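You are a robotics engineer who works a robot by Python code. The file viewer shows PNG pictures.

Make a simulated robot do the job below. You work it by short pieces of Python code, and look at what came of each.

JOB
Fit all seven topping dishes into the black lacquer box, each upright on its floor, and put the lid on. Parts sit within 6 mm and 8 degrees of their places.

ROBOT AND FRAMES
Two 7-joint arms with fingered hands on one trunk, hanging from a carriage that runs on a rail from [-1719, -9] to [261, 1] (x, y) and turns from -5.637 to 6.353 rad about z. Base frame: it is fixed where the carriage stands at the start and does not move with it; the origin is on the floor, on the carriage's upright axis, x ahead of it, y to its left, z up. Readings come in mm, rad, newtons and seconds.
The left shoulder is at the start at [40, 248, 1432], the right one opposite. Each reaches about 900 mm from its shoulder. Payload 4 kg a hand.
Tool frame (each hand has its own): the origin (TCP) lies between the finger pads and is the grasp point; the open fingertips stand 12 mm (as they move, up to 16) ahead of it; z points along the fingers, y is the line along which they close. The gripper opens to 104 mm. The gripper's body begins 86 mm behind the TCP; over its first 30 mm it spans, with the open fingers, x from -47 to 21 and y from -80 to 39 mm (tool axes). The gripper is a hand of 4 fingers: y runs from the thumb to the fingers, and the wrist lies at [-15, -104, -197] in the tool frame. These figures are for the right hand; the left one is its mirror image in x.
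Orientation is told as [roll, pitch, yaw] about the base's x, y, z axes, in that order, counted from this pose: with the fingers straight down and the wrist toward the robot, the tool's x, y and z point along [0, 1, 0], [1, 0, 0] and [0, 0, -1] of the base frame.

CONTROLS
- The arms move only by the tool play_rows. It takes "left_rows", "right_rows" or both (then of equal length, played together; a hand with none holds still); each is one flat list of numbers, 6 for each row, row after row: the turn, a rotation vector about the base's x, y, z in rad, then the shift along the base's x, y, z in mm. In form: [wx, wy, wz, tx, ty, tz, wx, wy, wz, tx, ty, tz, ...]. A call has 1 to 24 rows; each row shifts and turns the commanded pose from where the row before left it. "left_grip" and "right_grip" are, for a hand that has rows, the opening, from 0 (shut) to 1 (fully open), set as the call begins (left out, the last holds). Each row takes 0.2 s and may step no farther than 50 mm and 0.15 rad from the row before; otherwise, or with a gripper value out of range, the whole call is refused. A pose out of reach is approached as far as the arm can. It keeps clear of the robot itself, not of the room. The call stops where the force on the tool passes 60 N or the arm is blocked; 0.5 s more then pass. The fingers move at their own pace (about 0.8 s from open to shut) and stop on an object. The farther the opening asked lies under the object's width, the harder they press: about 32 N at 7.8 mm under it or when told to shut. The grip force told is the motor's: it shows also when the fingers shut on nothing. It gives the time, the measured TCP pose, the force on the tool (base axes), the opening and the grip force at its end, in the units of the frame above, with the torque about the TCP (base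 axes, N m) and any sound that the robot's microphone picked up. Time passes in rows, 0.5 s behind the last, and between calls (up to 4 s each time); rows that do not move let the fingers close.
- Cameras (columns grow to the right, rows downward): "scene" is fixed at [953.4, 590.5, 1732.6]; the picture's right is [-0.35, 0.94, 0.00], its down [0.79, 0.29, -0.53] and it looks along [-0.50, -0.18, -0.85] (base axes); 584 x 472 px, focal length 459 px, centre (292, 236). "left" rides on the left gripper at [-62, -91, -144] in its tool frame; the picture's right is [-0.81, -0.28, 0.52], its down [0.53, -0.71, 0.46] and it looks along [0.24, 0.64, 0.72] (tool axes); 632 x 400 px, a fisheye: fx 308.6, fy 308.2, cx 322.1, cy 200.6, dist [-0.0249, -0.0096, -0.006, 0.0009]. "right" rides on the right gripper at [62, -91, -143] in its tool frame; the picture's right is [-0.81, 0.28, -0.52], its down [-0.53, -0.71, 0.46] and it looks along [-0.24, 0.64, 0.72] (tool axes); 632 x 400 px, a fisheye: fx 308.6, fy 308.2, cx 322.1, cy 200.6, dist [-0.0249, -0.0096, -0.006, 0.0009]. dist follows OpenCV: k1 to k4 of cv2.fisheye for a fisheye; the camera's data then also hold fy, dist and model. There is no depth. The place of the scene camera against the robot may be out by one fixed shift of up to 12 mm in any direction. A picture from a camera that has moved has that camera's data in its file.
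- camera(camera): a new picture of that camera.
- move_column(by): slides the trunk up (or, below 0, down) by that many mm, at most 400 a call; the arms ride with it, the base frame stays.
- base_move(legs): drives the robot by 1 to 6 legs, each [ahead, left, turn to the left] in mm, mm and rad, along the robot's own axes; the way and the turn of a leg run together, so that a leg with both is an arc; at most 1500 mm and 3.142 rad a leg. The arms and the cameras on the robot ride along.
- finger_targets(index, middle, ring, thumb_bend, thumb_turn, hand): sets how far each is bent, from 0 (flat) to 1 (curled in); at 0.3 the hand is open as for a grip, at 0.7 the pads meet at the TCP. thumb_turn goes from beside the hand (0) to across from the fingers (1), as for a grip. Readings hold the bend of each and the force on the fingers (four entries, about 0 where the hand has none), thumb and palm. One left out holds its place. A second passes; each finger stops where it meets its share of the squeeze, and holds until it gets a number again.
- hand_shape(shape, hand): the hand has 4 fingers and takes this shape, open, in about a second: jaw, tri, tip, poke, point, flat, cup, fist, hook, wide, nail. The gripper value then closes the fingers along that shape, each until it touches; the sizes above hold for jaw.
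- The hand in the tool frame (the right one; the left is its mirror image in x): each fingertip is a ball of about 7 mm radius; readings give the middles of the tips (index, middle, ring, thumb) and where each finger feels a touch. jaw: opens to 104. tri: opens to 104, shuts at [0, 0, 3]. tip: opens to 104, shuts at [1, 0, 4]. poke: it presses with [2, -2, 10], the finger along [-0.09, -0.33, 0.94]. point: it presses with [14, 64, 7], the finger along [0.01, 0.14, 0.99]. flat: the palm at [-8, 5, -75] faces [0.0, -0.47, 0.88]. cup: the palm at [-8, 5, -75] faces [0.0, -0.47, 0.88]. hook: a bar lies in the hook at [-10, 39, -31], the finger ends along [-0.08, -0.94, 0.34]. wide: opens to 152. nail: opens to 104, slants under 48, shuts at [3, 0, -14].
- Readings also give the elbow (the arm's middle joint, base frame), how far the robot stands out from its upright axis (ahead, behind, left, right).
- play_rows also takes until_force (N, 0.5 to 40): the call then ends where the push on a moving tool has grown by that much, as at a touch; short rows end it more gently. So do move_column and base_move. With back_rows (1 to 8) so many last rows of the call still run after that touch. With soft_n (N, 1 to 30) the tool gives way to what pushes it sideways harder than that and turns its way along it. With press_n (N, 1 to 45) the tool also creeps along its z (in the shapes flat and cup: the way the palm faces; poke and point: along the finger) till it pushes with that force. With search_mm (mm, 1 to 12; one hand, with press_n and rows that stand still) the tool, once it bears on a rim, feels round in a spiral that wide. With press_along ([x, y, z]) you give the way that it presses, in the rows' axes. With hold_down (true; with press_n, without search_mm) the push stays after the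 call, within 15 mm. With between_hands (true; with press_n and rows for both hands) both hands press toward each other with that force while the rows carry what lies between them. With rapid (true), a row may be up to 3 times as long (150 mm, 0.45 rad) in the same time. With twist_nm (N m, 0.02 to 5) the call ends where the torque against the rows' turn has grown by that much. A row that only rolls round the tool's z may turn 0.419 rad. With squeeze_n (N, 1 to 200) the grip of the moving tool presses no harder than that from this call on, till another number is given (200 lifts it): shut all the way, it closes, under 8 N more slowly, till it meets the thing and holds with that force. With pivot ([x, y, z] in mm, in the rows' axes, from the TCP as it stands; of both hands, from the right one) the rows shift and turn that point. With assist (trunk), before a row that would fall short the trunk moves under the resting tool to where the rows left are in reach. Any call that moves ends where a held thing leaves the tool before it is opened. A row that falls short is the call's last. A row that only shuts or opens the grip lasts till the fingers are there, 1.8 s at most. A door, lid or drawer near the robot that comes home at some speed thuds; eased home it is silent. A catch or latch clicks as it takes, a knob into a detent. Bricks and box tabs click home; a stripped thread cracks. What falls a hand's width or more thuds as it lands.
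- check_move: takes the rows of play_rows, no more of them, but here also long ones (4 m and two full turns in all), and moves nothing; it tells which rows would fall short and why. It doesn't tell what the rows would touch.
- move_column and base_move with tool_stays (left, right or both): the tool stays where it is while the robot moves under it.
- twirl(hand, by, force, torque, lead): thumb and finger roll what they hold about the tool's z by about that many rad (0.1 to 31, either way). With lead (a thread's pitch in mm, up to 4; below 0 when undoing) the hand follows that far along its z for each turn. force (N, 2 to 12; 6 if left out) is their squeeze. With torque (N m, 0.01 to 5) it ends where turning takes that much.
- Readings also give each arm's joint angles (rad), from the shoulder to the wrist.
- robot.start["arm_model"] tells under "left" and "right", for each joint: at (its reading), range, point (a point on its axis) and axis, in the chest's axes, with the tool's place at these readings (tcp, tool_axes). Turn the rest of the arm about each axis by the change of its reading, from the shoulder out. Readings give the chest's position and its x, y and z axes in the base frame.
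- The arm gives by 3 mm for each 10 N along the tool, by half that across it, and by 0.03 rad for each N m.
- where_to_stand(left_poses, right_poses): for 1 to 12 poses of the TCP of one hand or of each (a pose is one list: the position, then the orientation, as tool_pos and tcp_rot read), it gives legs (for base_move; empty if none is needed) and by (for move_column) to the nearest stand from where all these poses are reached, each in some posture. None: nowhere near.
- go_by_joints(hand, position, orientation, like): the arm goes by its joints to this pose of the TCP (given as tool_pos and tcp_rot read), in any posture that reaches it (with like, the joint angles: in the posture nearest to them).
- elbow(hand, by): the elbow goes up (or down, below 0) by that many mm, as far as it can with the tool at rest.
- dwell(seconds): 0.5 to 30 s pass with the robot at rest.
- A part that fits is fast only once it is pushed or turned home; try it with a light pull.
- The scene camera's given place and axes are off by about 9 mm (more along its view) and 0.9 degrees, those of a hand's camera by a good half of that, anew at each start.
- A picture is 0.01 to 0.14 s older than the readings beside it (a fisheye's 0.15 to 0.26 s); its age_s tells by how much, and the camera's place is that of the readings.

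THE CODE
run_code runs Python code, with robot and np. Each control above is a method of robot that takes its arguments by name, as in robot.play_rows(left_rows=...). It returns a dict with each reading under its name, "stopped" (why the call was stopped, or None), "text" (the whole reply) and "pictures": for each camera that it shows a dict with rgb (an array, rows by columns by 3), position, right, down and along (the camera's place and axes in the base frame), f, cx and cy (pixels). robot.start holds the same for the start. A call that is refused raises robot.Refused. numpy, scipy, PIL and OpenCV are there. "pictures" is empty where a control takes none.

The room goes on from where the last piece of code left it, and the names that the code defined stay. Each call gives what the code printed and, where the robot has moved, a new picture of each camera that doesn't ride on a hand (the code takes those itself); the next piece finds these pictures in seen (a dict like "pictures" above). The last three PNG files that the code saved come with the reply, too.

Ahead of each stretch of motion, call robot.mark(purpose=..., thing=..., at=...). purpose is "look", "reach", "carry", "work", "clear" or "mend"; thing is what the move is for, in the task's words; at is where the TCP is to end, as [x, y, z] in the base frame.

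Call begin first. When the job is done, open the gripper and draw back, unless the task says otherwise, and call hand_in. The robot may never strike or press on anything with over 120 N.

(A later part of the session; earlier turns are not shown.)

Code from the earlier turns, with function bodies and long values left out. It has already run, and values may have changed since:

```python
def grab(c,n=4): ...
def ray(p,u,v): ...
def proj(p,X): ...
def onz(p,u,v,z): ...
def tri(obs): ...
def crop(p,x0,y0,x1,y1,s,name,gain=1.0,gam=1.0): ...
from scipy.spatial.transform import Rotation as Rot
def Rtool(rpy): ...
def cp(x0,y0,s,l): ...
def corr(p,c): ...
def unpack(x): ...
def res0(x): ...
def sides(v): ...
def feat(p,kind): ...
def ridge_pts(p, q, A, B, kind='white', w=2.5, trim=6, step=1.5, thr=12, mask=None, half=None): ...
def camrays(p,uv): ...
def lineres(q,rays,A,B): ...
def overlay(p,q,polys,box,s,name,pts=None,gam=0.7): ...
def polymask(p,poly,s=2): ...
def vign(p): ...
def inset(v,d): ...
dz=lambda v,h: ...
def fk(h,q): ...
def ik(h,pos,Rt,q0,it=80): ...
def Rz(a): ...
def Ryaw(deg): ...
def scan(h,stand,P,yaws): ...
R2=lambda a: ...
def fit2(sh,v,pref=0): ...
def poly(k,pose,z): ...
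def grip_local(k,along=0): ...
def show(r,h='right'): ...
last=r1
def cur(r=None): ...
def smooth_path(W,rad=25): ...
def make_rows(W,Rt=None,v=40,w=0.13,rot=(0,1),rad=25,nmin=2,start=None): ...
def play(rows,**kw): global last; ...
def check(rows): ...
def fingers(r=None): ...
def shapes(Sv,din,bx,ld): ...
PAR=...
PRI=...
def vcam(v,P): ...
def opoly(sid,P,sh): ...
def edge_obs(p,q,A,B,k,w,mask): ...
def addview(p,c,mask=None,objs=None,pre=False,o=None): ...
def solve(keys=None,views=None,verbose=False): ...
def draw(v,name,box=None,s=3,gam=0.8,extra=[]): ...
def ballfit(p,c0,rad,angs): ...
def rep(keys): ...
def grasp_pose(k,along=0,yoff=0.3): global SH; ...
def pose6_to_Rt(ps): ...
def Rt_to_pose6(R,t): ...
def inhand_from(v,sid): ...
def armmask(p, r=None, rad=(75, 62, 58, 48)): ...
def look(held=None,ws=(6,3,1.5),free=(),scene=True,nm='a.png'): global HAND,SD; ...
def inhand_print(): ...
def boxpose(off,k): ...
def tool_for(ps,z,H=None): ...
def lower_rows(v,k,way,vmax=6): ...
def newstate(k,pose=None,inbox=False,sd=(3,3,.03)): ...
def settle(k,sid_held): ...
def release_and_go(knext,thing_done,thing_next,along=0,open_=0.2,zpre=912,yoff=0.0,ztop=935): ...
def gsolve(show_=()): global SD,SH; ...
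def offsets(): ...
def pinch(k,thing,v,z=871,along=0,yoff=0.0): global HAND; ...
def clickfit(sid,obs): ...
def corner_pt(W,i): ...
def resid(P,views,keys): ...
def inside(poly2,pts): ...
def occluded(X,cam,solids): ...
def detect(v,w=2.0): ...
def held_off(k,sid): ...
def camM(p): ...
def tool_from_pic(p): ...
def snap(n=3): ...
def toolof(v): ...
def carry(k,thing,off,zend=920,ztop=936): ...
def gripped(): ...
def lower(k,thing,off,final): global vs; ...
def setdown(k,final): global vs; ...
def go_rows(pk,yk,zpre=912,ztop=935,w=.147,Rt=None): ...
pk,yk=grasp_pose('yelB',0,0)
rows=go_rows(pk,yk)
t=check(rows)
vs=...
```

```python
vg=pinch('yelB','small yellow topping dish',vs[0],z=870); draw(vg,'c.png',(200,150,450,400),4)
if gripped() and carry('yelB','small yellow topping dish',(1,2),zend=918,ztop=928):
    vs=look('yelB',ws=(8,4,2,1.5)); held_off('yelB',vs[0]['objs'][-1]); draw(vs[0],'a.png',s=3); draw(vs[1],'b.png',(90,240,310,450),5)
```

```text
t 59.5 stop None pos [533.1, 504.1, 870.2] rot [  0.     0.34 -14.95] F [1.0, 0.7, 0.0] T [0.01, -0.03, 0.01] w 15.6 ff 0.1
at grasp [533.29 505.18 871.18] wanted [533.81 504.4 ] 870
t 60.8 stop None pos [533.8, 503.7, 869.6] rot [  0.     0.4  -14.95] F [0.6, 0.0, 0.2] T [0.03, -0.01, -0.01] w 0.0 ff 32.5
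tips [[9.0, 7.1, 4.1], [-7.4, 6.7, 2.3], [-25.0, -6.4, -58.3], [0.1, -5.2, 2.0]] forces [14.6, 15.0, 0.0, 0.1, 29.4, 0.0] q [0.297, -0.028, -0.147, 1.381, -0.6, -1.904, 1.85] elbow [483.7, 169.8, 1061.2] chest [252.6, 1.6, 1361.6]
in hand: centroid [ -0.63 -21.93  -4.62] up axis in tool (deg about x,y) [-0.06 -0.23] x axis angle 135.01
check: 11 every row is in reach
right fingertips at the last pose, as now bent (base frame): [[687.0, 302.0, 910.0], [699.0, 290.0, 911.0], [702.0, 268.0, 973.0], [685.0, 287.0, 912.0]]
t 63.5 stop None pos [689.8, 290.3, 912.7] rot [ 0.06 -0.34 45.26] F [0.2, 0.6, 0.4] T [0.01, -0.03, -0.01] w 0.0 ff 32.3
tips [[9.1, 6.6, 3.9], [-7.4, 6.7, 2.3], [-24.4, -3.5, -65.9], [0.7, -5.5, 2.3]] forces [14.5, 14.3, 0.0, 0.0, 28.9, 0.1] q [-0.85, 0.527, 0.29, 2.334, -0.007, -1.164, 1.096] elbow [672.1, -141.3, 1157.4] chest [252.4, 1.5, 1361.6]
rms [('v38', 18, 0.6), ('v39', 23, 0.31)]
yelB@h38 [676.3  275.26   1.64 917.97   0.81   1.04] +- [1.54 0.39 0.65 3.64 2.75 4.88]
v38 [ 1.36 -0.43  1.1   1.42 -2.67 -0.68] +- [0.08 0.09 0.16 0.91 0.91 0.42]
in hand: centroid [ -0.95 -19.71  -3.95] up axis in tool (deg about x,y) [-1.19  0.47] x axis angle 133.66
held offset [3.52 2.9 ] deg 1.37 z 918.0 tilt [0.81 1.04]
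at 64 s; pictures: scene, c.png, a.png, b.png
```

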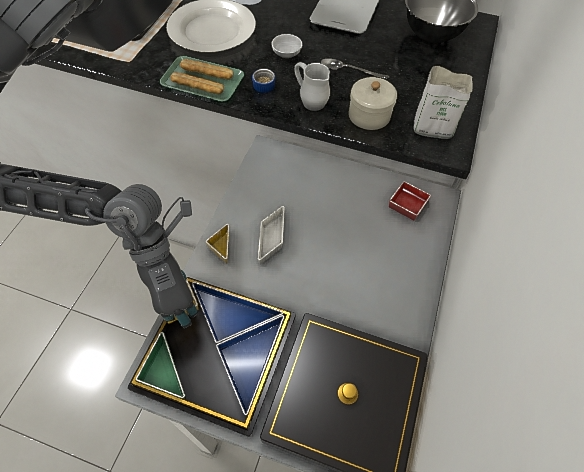

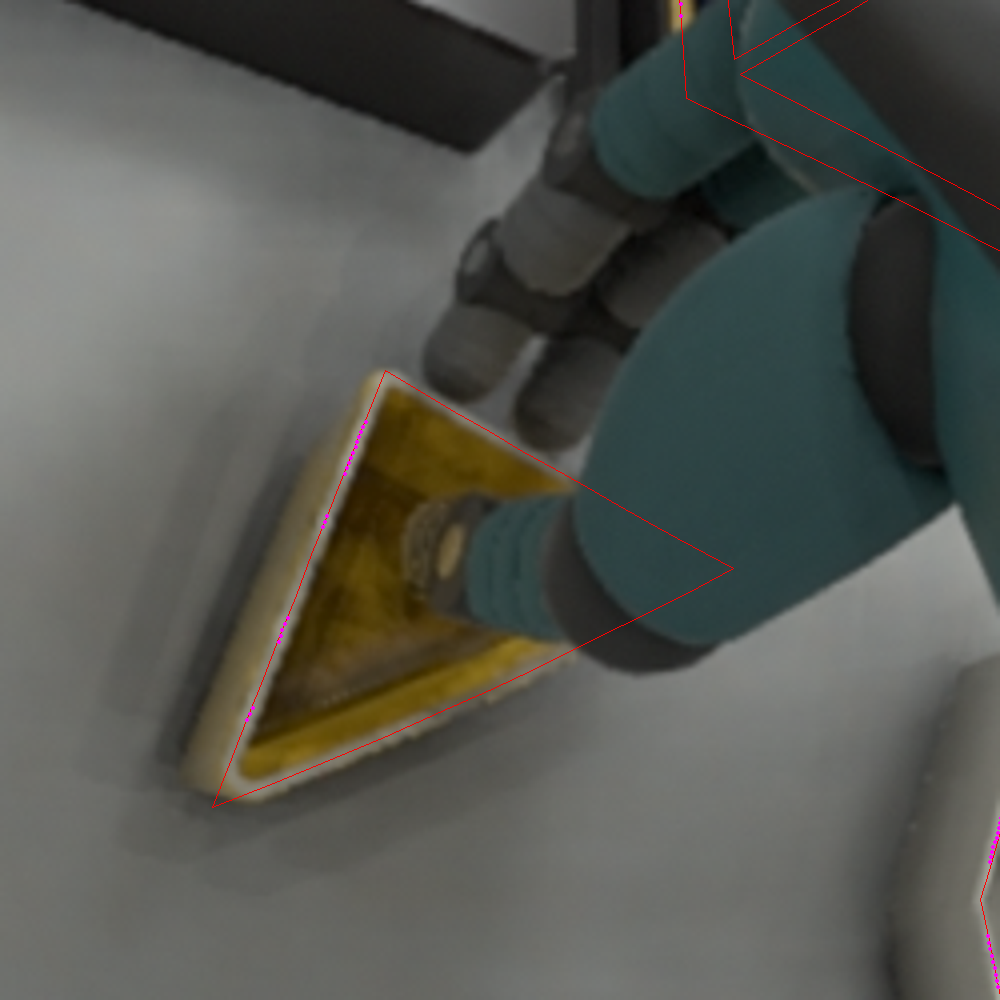

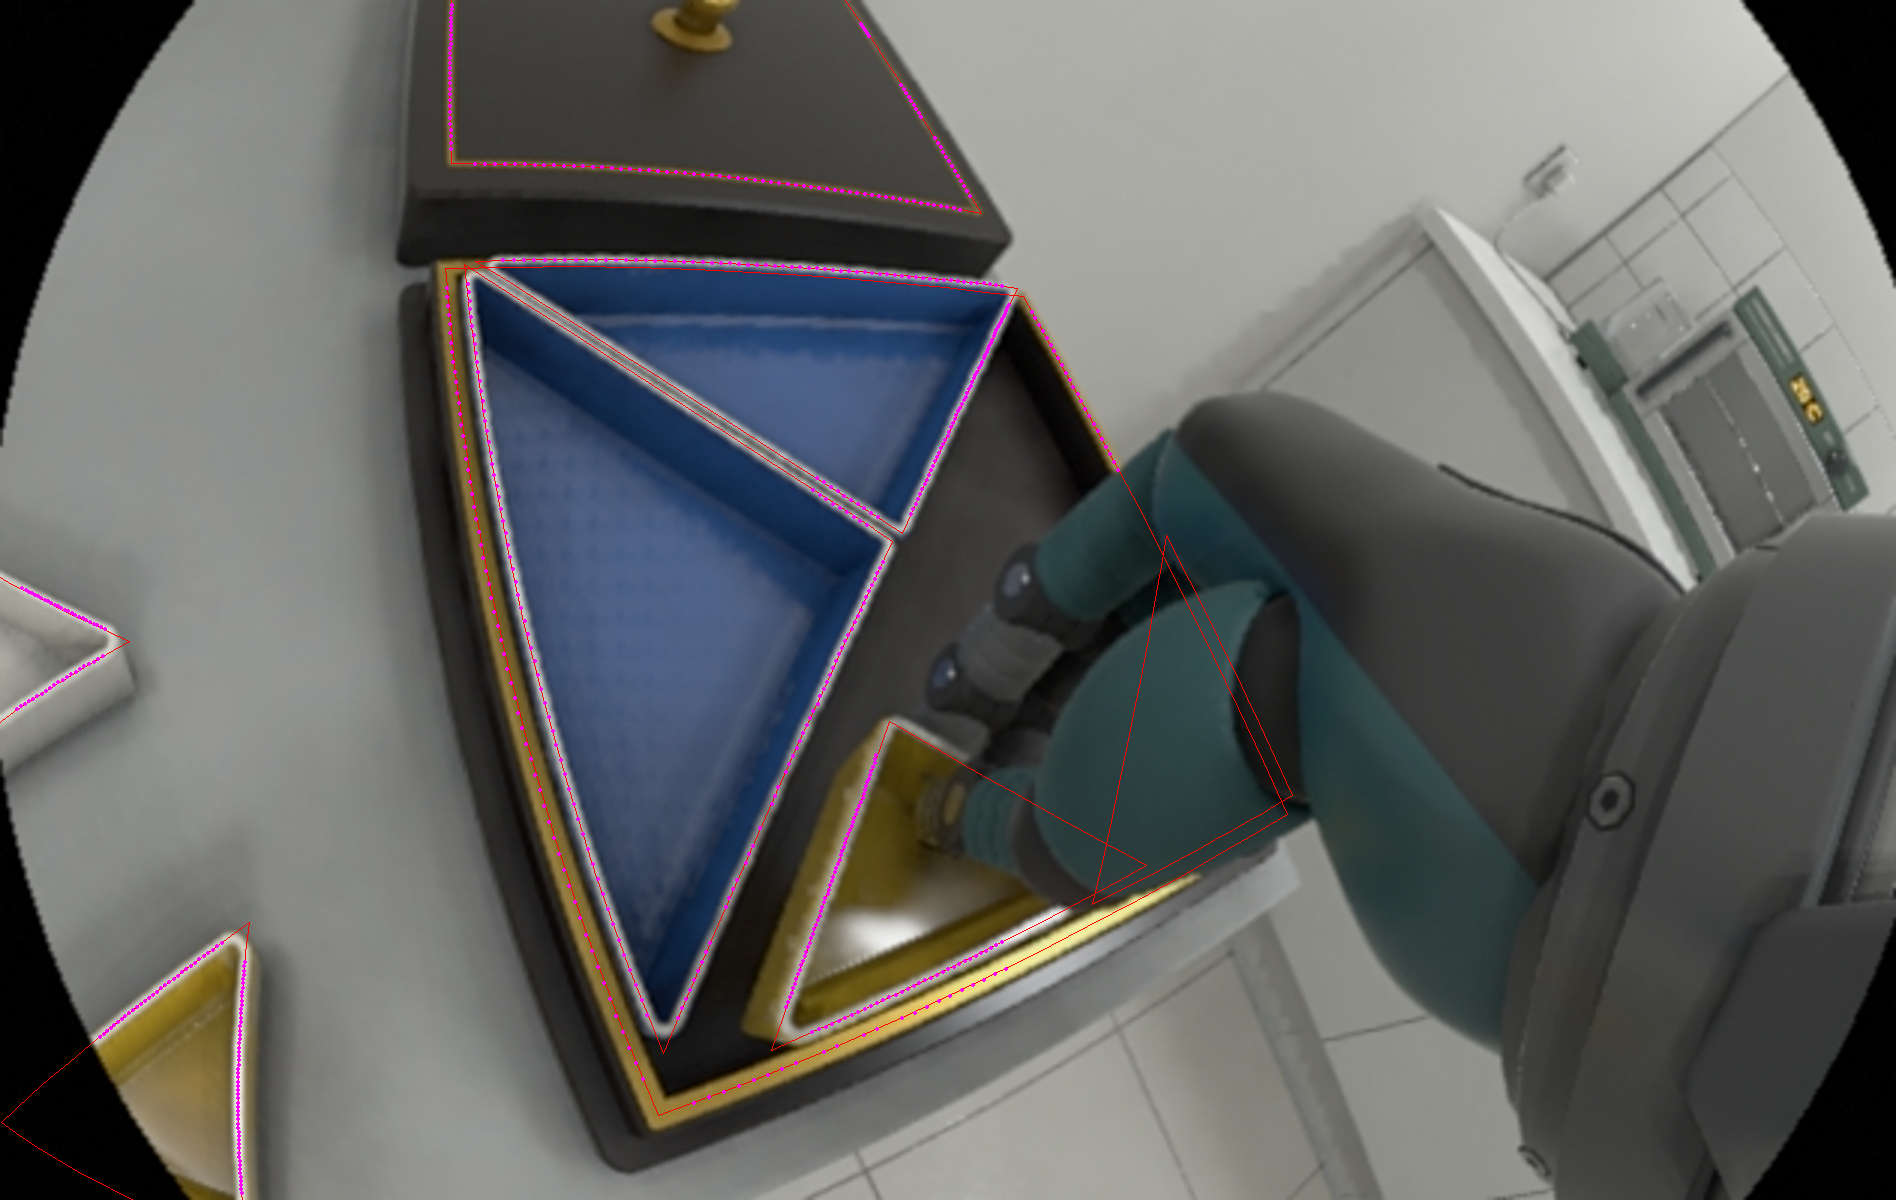

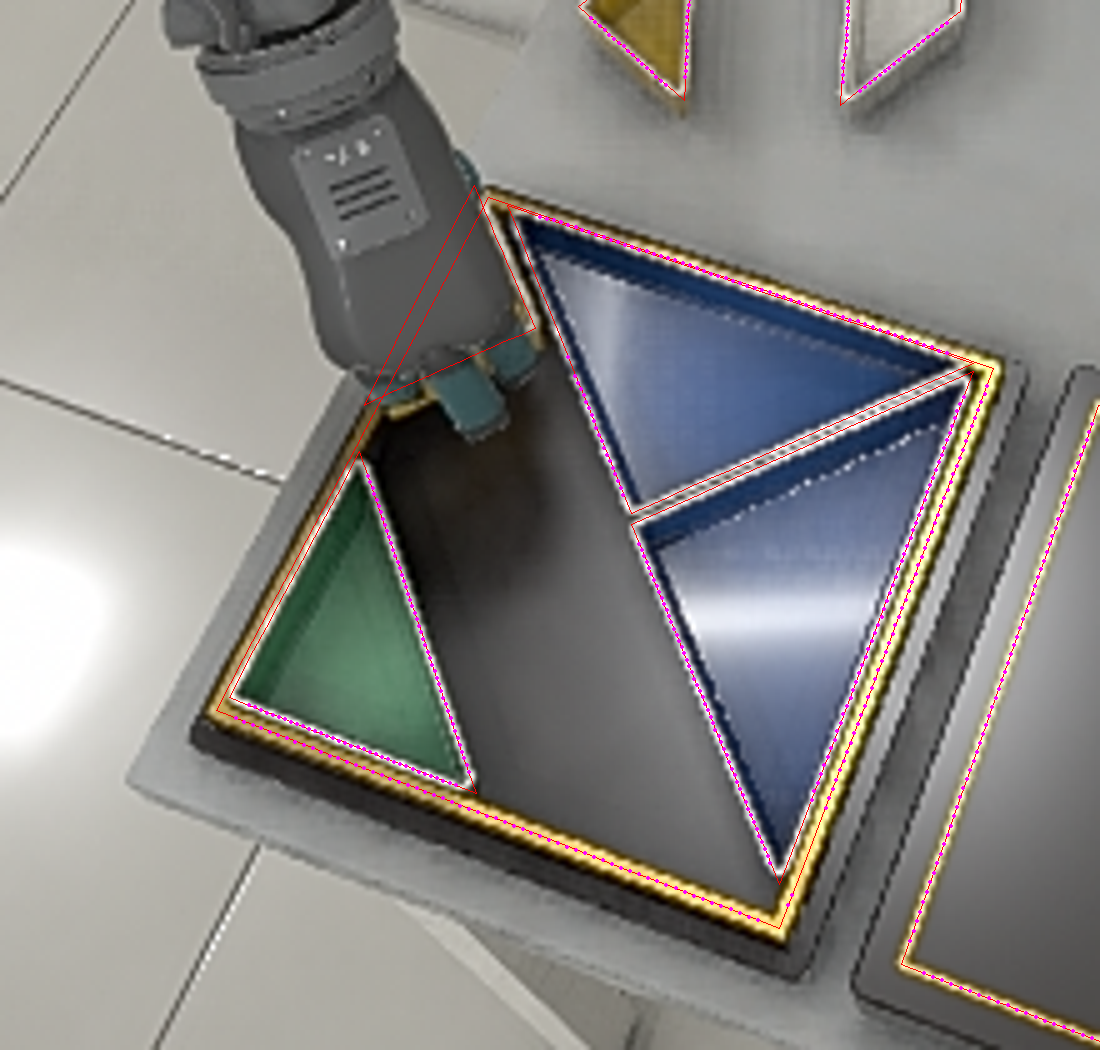

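```python
import inspect
GRIP={}
def set_grip_prior(k,H):
    g,_,_=grip_local(k); rim=H[0]@np.r_[g,0]+H[1]
    GRIP[k]=(np.r_[g,-(3-rim[2])],rim[0])
_resid2=resid
def resid(P,views,keys):
    r=[_resid2(P,views,keys)]
    for v in views:
        if v.get('grip'):
            sid,loc,want=v['grip']; R,t=pose6_to_Rt(P[sid]); n=P[v['id']]; Rn=Rot.from_rotvec(n[3:]*1e-3).as_matrix(); pos,Rc=v['p']['tool']
            r.append(((Rn@Rc).T@(R@loc+t-(v['o']+Rn@(pos-v['o'])+n[:3]))-want)/np.array([1.0,.8,.9]))
    return np.concatenate(r)
_addview=addview
def addview(p,c,mask=None,objs=None,pre=False,o=None):
    v=_addview(p,c,mask,objs,pre,o)
    if c=='R':
        if 'read' in p: PRI[v['id']]=(np.r_[(p['read'][0]-p['tool'][0])/2,0,0,0],np.array([1,1,1,1.5,1.5,1.5]))
        addgrip(v)
    return v
def addgrip(v):
    sid=v['objs'][-1]; k=sid.split('@')[0]
    if '@h' in sid and k in GRIP:
        tp=v['p']['tips']; v['grip']=(sid,GRIP[k][0],np.array([GRIP[k][1],(tp[:2,1].mean()+tp[3,1])/2+1.9,3]))
_feat=feat
def feat(p,kind):
    if kind=='white' and 'feat_white' not in p and p.get('cam')=='right': p['feat_white']=p['img'].min(2)+22
    return _feat(p,kind)
set_grip_prior('yelB',inhand_from(vg,'yelB@0')); addgrip(vs[0]); vs[0]['p'].pop('feat_white')
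sid=vs[0]['objs'][-1]
for w in (2.5,1.5): detect(vs[0],w); SD=solve([sid,vs[0]['id']],vs)
rep([sid]); HAND=inhand_from(vs[0],sid); inhand_print(); held_off('yelB',sid)
if lower('yelB','small yellow topping dish',(1.5,2),(-2,-1.2)): setdown('yelB',(-2,-1.2))
```

```text
yelB@h38 [676.12 275.33   1.62 918.85   0.22   0.52] +- [0.59 0.17 0.41 0.97 2.05 2.35]
in hand: centroid [ -0.78 -19.78  -4.83] up axis in tool (deg about x,y) [-0.4   0.53] x axis angle 133.67
held offset [3.35 2.97] deg 1.36 z 918.8 tilt [0.22 0.52]
t 65.3 stop None pos [686.0, 288.7, 885.2] rot [-0.29 -0.11 44.46] F [0.0, -0.2, -0.2] T [0.01, -0.02, 0.01] w 0.0 ff 32.4
tips [[9.1, 6.6, 3.9], [-7.4, 6.7, 2.3], [-24.4, -3.5, -65.9], [0.7, -5.5, 2.3]] forces [14.9, 14.5, 0.0, 0.0, 29.4, 0.0] q [-0.815, 0.496, 0.23, 2.262, -0.072, -1.133, 1.115] elbow [664.2, -140.9, 1146.3] chest [252.5, 1.6, 1361.6]
rms [('v40', 16, 0.6), ('v41', 23, 0.31)]
yelB@h40 [673.32 274.37   0.18 890.21   0.19   0.12] +- [0.59 0.17 0.4  0.97 2.06 2.34]
v40 [-0.02 -1.32  0.11  0.14 -0.58  0.31] +- [0.06 0.08 0.15 0.96 0.86 0.46]
in hand: centroid [ -0.63 -19.87  -4.72] up axis in tool (deg about x,y) [-0.58  0.09] x axis angle 134.11
held offset [0.54 2.03] deg -0.08 z 890.2 tilt [0.19 0.12]
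t 67.0 stop stopped in row 5 (right hand): the force on the tool changed by as much as was asked; the commanded pose now lies on the row's line, as far along as the tool got pos [683.8, 287.3, 879.7] rot [-0.29 -0.11 44.46] F [0.5, 0.0, -0.3] T [0.02, 0.06, 0.01] w 0.0 ff 31.9
tips [[9.1, 6.6, 3.9], [-7.4, 6.7, 2.3], [-24.4, -3.5, -65.9], [0.7, -5.5, 2.3]] forces [14.9, 14.7, 0.1, 0.1, 29.6, 0.1] q [-0.813, 0.485, 0.218, 2.25, -0.089, -1.119, 1.121] elbow [659.0, -140.8, 1142.9] chest [252.6, 1.6, 1361.6]
rms [('v42', 15, 0.6), ('v43', 23, 0.31)]
yelB@h42 [671.13 272.64   0.24 883.9    0.38   1.09] +- [0.6  0.17 0.4  0.96 1.98 2.28]
v42 [-0.85 -0.84  0.38  0.64 -0.56  0.65] +- [0.06 0.08 0.16 0.96 0.86 0.48]
in hand: centroid [ -0.75 -19.74  -4.98] up axis in tool (deg about x,y) [-1.38  0.64] x axis angle 134.05
held offset [-1.66  0.31] deg -0.03 z 883.9 tilt [0.38 1.09]
at 67 s; pictures: scene, a.png, b.png
```

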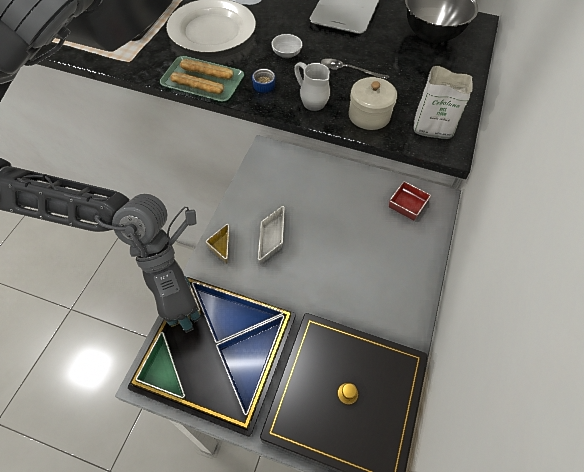

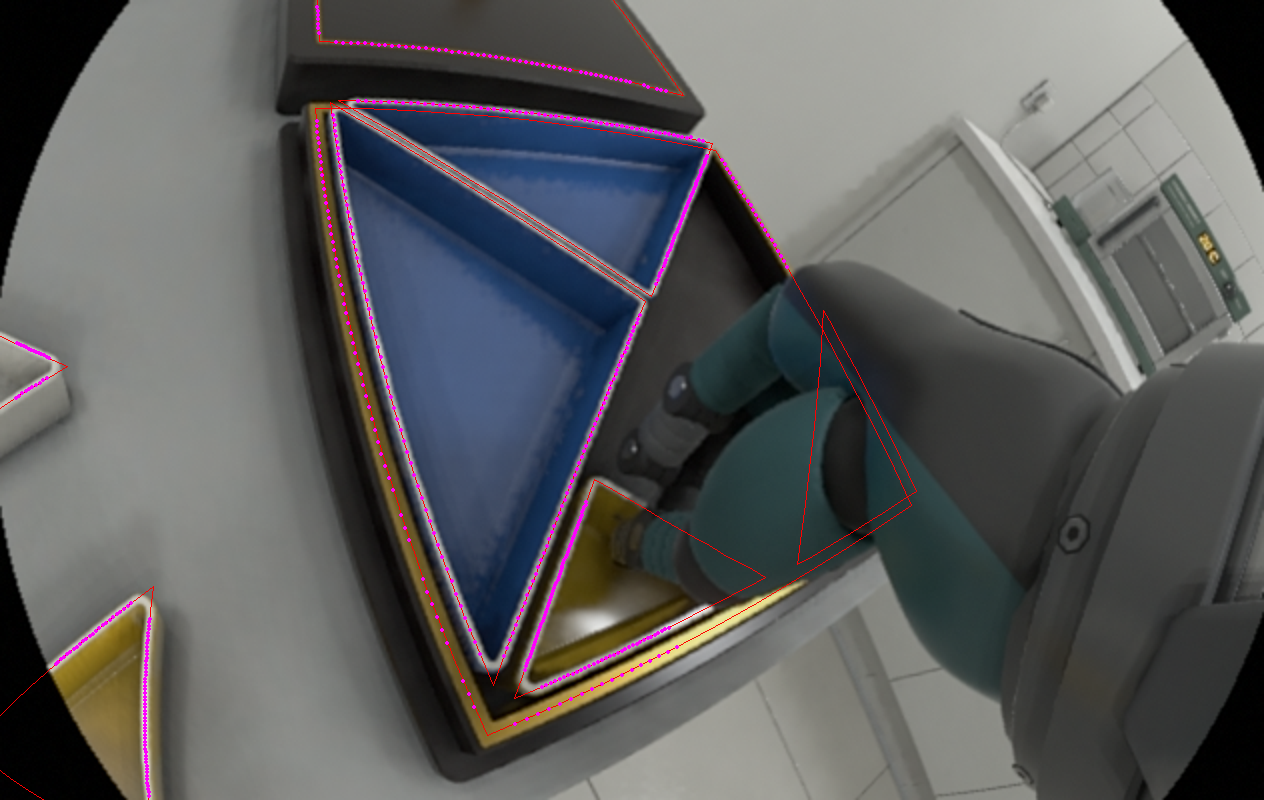

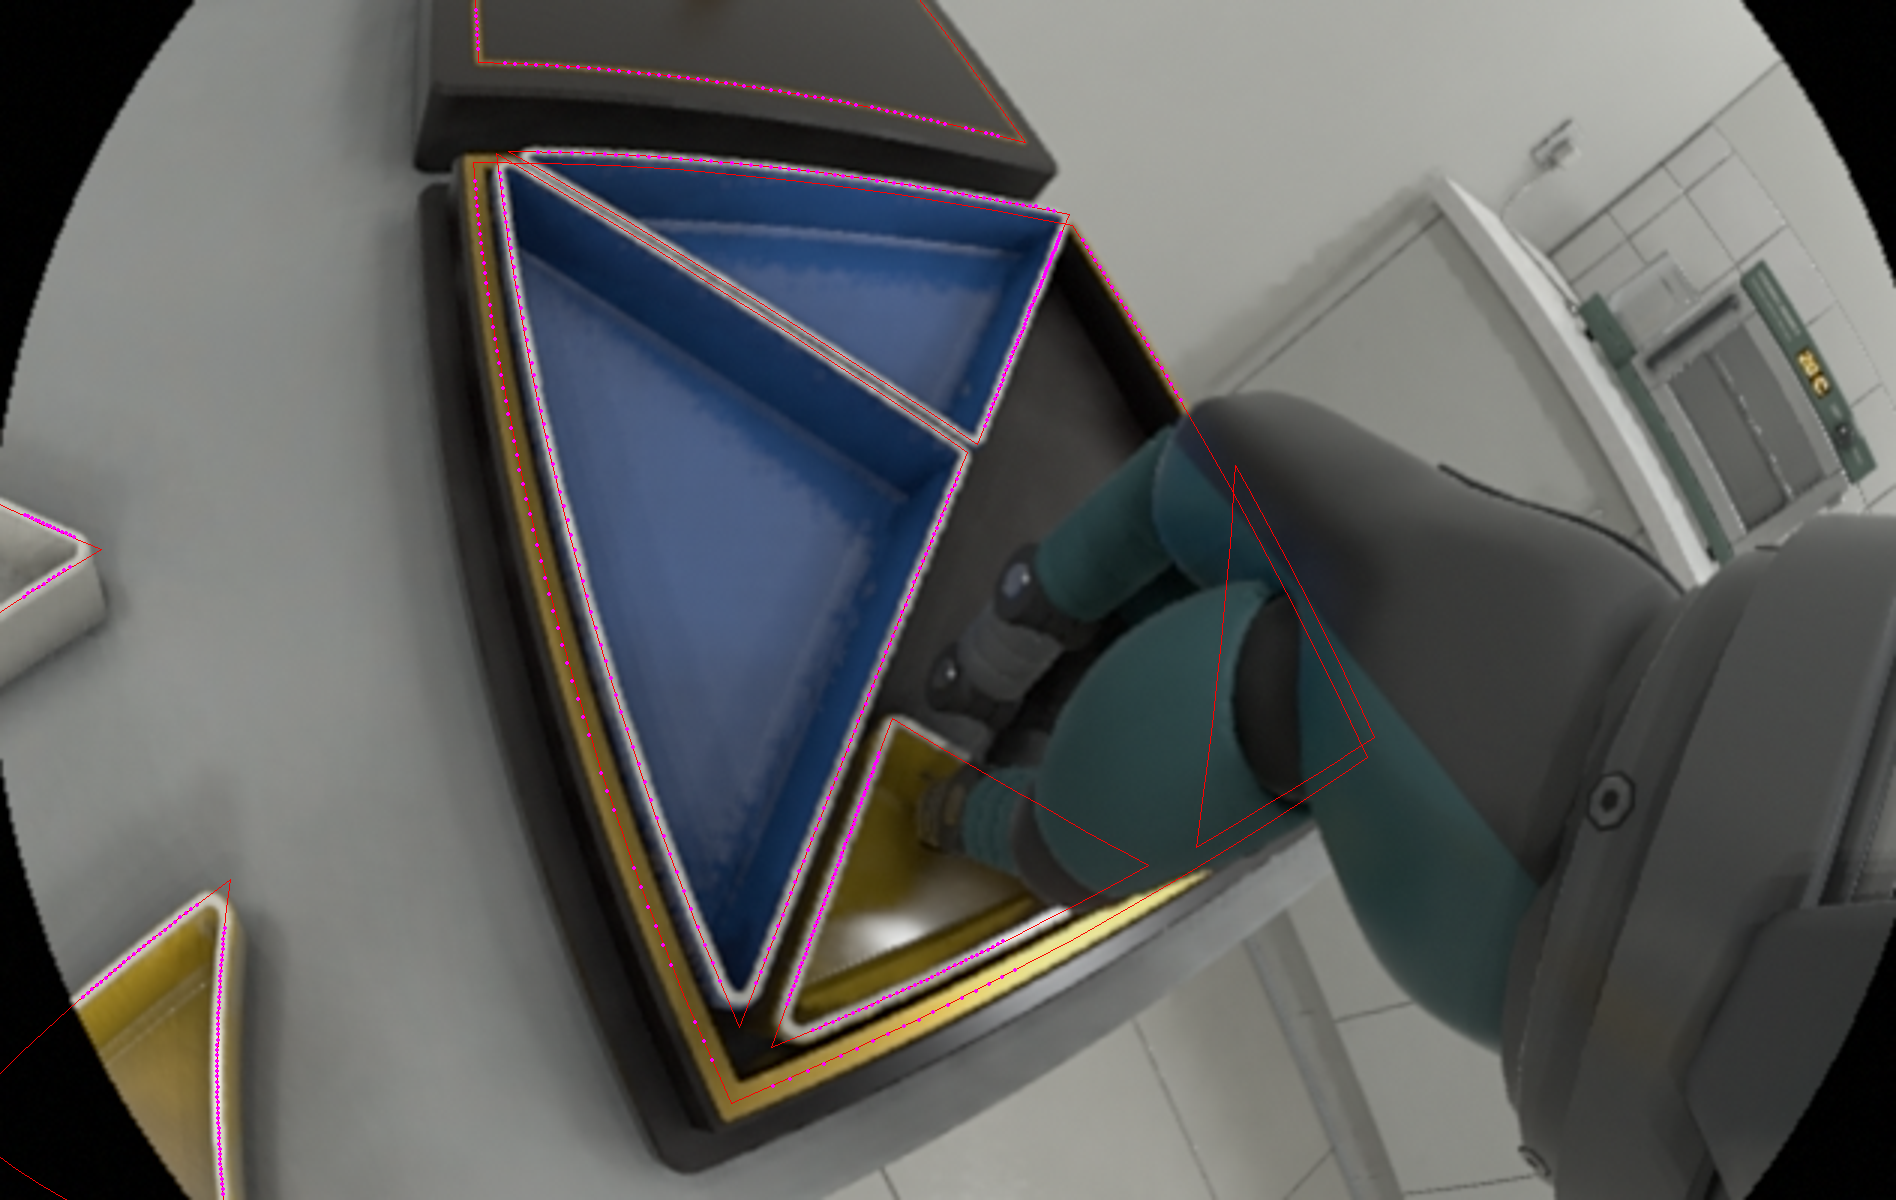

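```python
settle('yelB',vs[0]['objs'][-1])
pk,yk=grasp_pose('red',0,-0.5); rows=go_rows(pk,yk); print(pk,yk,len(rows)); t=check(rows)
if 'every row' in t and len(rows)<=24:
    robot.mark(purpose='reach',thing='red topping dish',at=[float(pk[0]),float(pk[1]),870])
    play(rows,right_grip=0.14); fingers()
    vs=look(None,ws=(5,2.5,1.5),free=['yelB']); draw(vs[1],'b.png',(110,240,330,450),5); offsets()
```

```text
[259.27 667.93] 74.61950864882002 19
check: 19 every row is in reach
right fingertips at the last pose, as now bent (base frame): [[252.0, 675.0, 907.0], [269.0, 672.0, 909.0], [282.0, 656.0, 978.0], [257.0, 663.0, 909.0]]
t 71.9 stop None pos [258.4, 666.0, 912.3] rot [-0.34 -0.23 73.91] F [-0.1, -1.1, -0.1] T [0.04, -0.04, 0.01] w 13.7 ff 0.1
tips [[8.8, 14.1, 3.8], [-8.9, 15.3, 4.2], [-25.3, -7.5, -56.7], [-0.6, -15.8, 2.8]] forces [0.0, 0.1, 0.0, 0.0, 0.0, 0.1] q [0.798, -0.035, -0.904, 0.941, 0.0, -1.213, 1.121] elbow [462.9, 288.4, 1147.7] chest [252.4, 1.5, 1361.2]
rms [('v44', 4, 0.42), ('v45', 24, 0.27)]
yelB@44 [671.15 272.76   0.33] +- [0.44 0.4  0.86]
v44 [ 0.3   0.25  2.5  -0.25 -0.39  0.1 ] +- [0.15 0.11 0.3  1.46 1.48 1.36]
   green offset [ 2.25 -1.25] deg -0.09
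   blueA offset [-2.56  2.38] deg 0.03
   yelB offset [-1.64  0.42] deg 0.06
   blueB offset [-2.04  1.4 ] deg 0.5
at 72 s; pictures: scene, a.png, b.png
```

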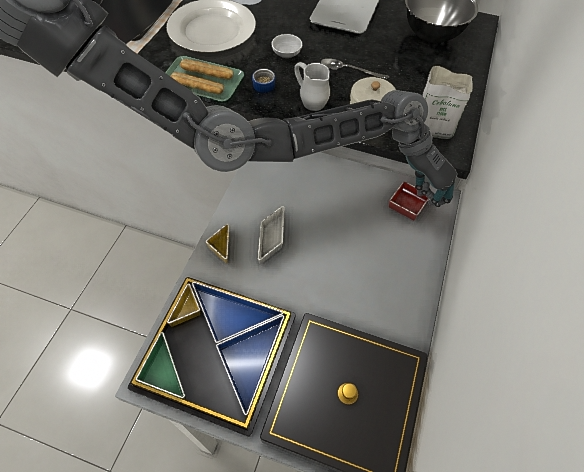

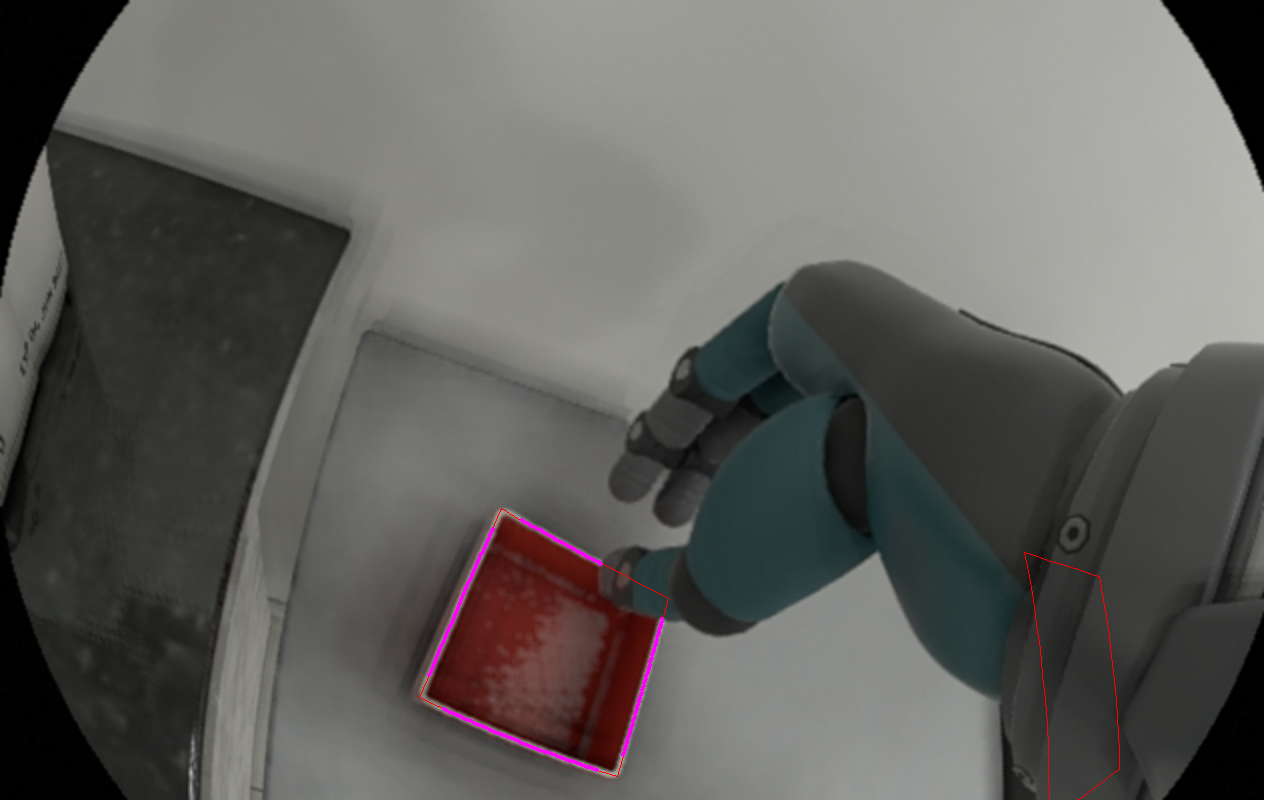

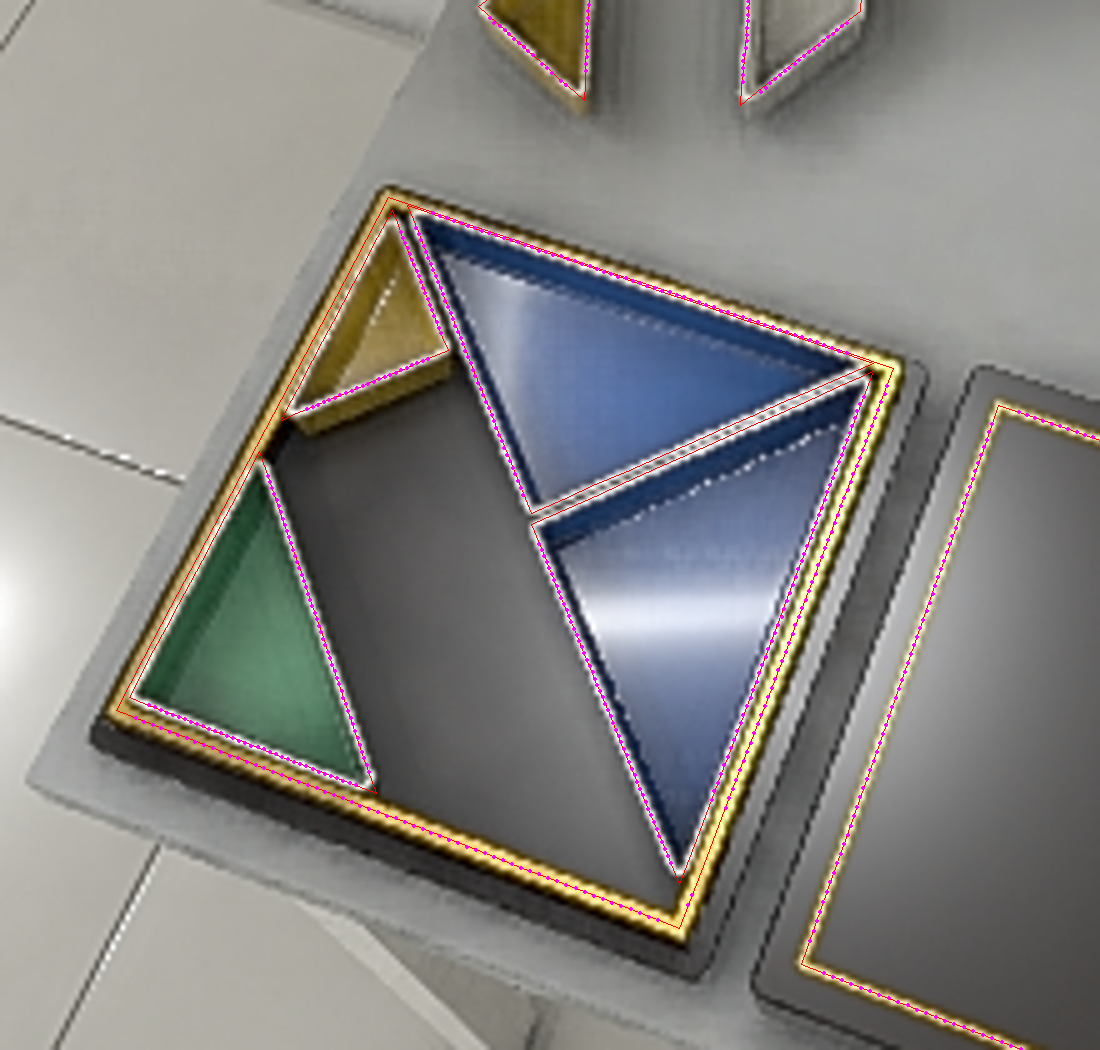

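```python
vg=pinch('red','red topping dish',vs[0],z=871,yoff=-0.5); set_grip_prior('red',HAND)
if gripped() and carry('red','red topping dish',(1.8,2.5),zend=921,ztop=936):
    vs=look('red',ws=(8,4,2,1.5)); held_off('red',vs[0]['objs'][-1]); draw(vs[0],'a.png',s=3); draw(vs[1],'b.png',(90,240,310,450),5)
```

```text
t 73.3 stop None pos [259.5, 666.7, 869.7] rot [-0.06  0.06 74.89] F [0.5, -0.3, -0.6] T [-0.01, 0.02, 0.0] w 13.7 ff 0.0
at grasp [257.52 667.84 869.22] wanted [259.27 667.93] 871
t 75.0 stop None pos [259.5, 666.6, 869.6] rot [-0.06  0.06 74.89] F [0.1, 1.0, -0.3] T [0.04, 0.01, 0.0] w 0.0 ff 31.6
tips [[8.7, 4.9, 4.3], [-8.8, 6.1, 3.5], [-25.1, -6.0, -63.6], [-0.7, -6.1, 1.9]] forces [17.0, 14.3, 0.0, 0.0, 31.2, 0.1] q [0.855, -0.037, -1.086, 0.78, 0.122, -1.07, 1.216] elbow [457.9, 295.9, 1158.7] chest [252.5, 1.6, 1361.1]
in hand: centroid [ -1.54 -33.96  -6.63] up axis in tool (deg about x,y) [-0.12 -0.06] x axis angle 135.23
check: 19 every row is in reach
right fingertips at the last pose, as now bent (base frame): [[747.0, 346.0, 910.0], [760.0, 334.0, 911.0], [763.0, 314.0, 977.0], [745.0, 332.0, 912.0]]
t 79.2 stop None pos [750.2, 335.2, 915.4] rot [ 0.29  0.17 45.78] F [1.0, -0.1, -0.3] T [0.0, -0.04, 0.0] w 0.0 ff 32.0
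tips [[8.2, 5.2, 3.8], [-9.3, 6.4, 3.9], [-25.2, -3.2, -66.2], [-0.7, -6.1, 1.9]] forces [18.2, 13.7, 0.0, 0.0, 31.9, 0.0] q [-0.019, 1.709, -0.909, 2.159, 0.213, -0.916, 2.128] elbow [825.8, 66.4, 1380.5] chest [252.4, 1.6, 1361.6]
rms [('v47', 18, 1.13), ('v48', 19, 0.31)]
red@h47 [727.99 310.02   2.71 927.11   1.83   0.1 ] +- [0.25 0.12 0.2  0.49 0.34 0.83]
v47 [ 1.69 -1.06  4.4   1.09 -2.8  -0.31] +- [0.07 0.08 0.15 0.9  0.92 0.46]
in hand: centroid [ -2.41 -33.3   -7.08] up axis in tool (deg about x,y) [-1.1 -1.3] x axis angle 133.06
held offset [2.88 2.43] deg 2.45 z 927.1 tilt [1.83 0.1 ]
at 79 s; pictures: scene, a.png, b.png
```

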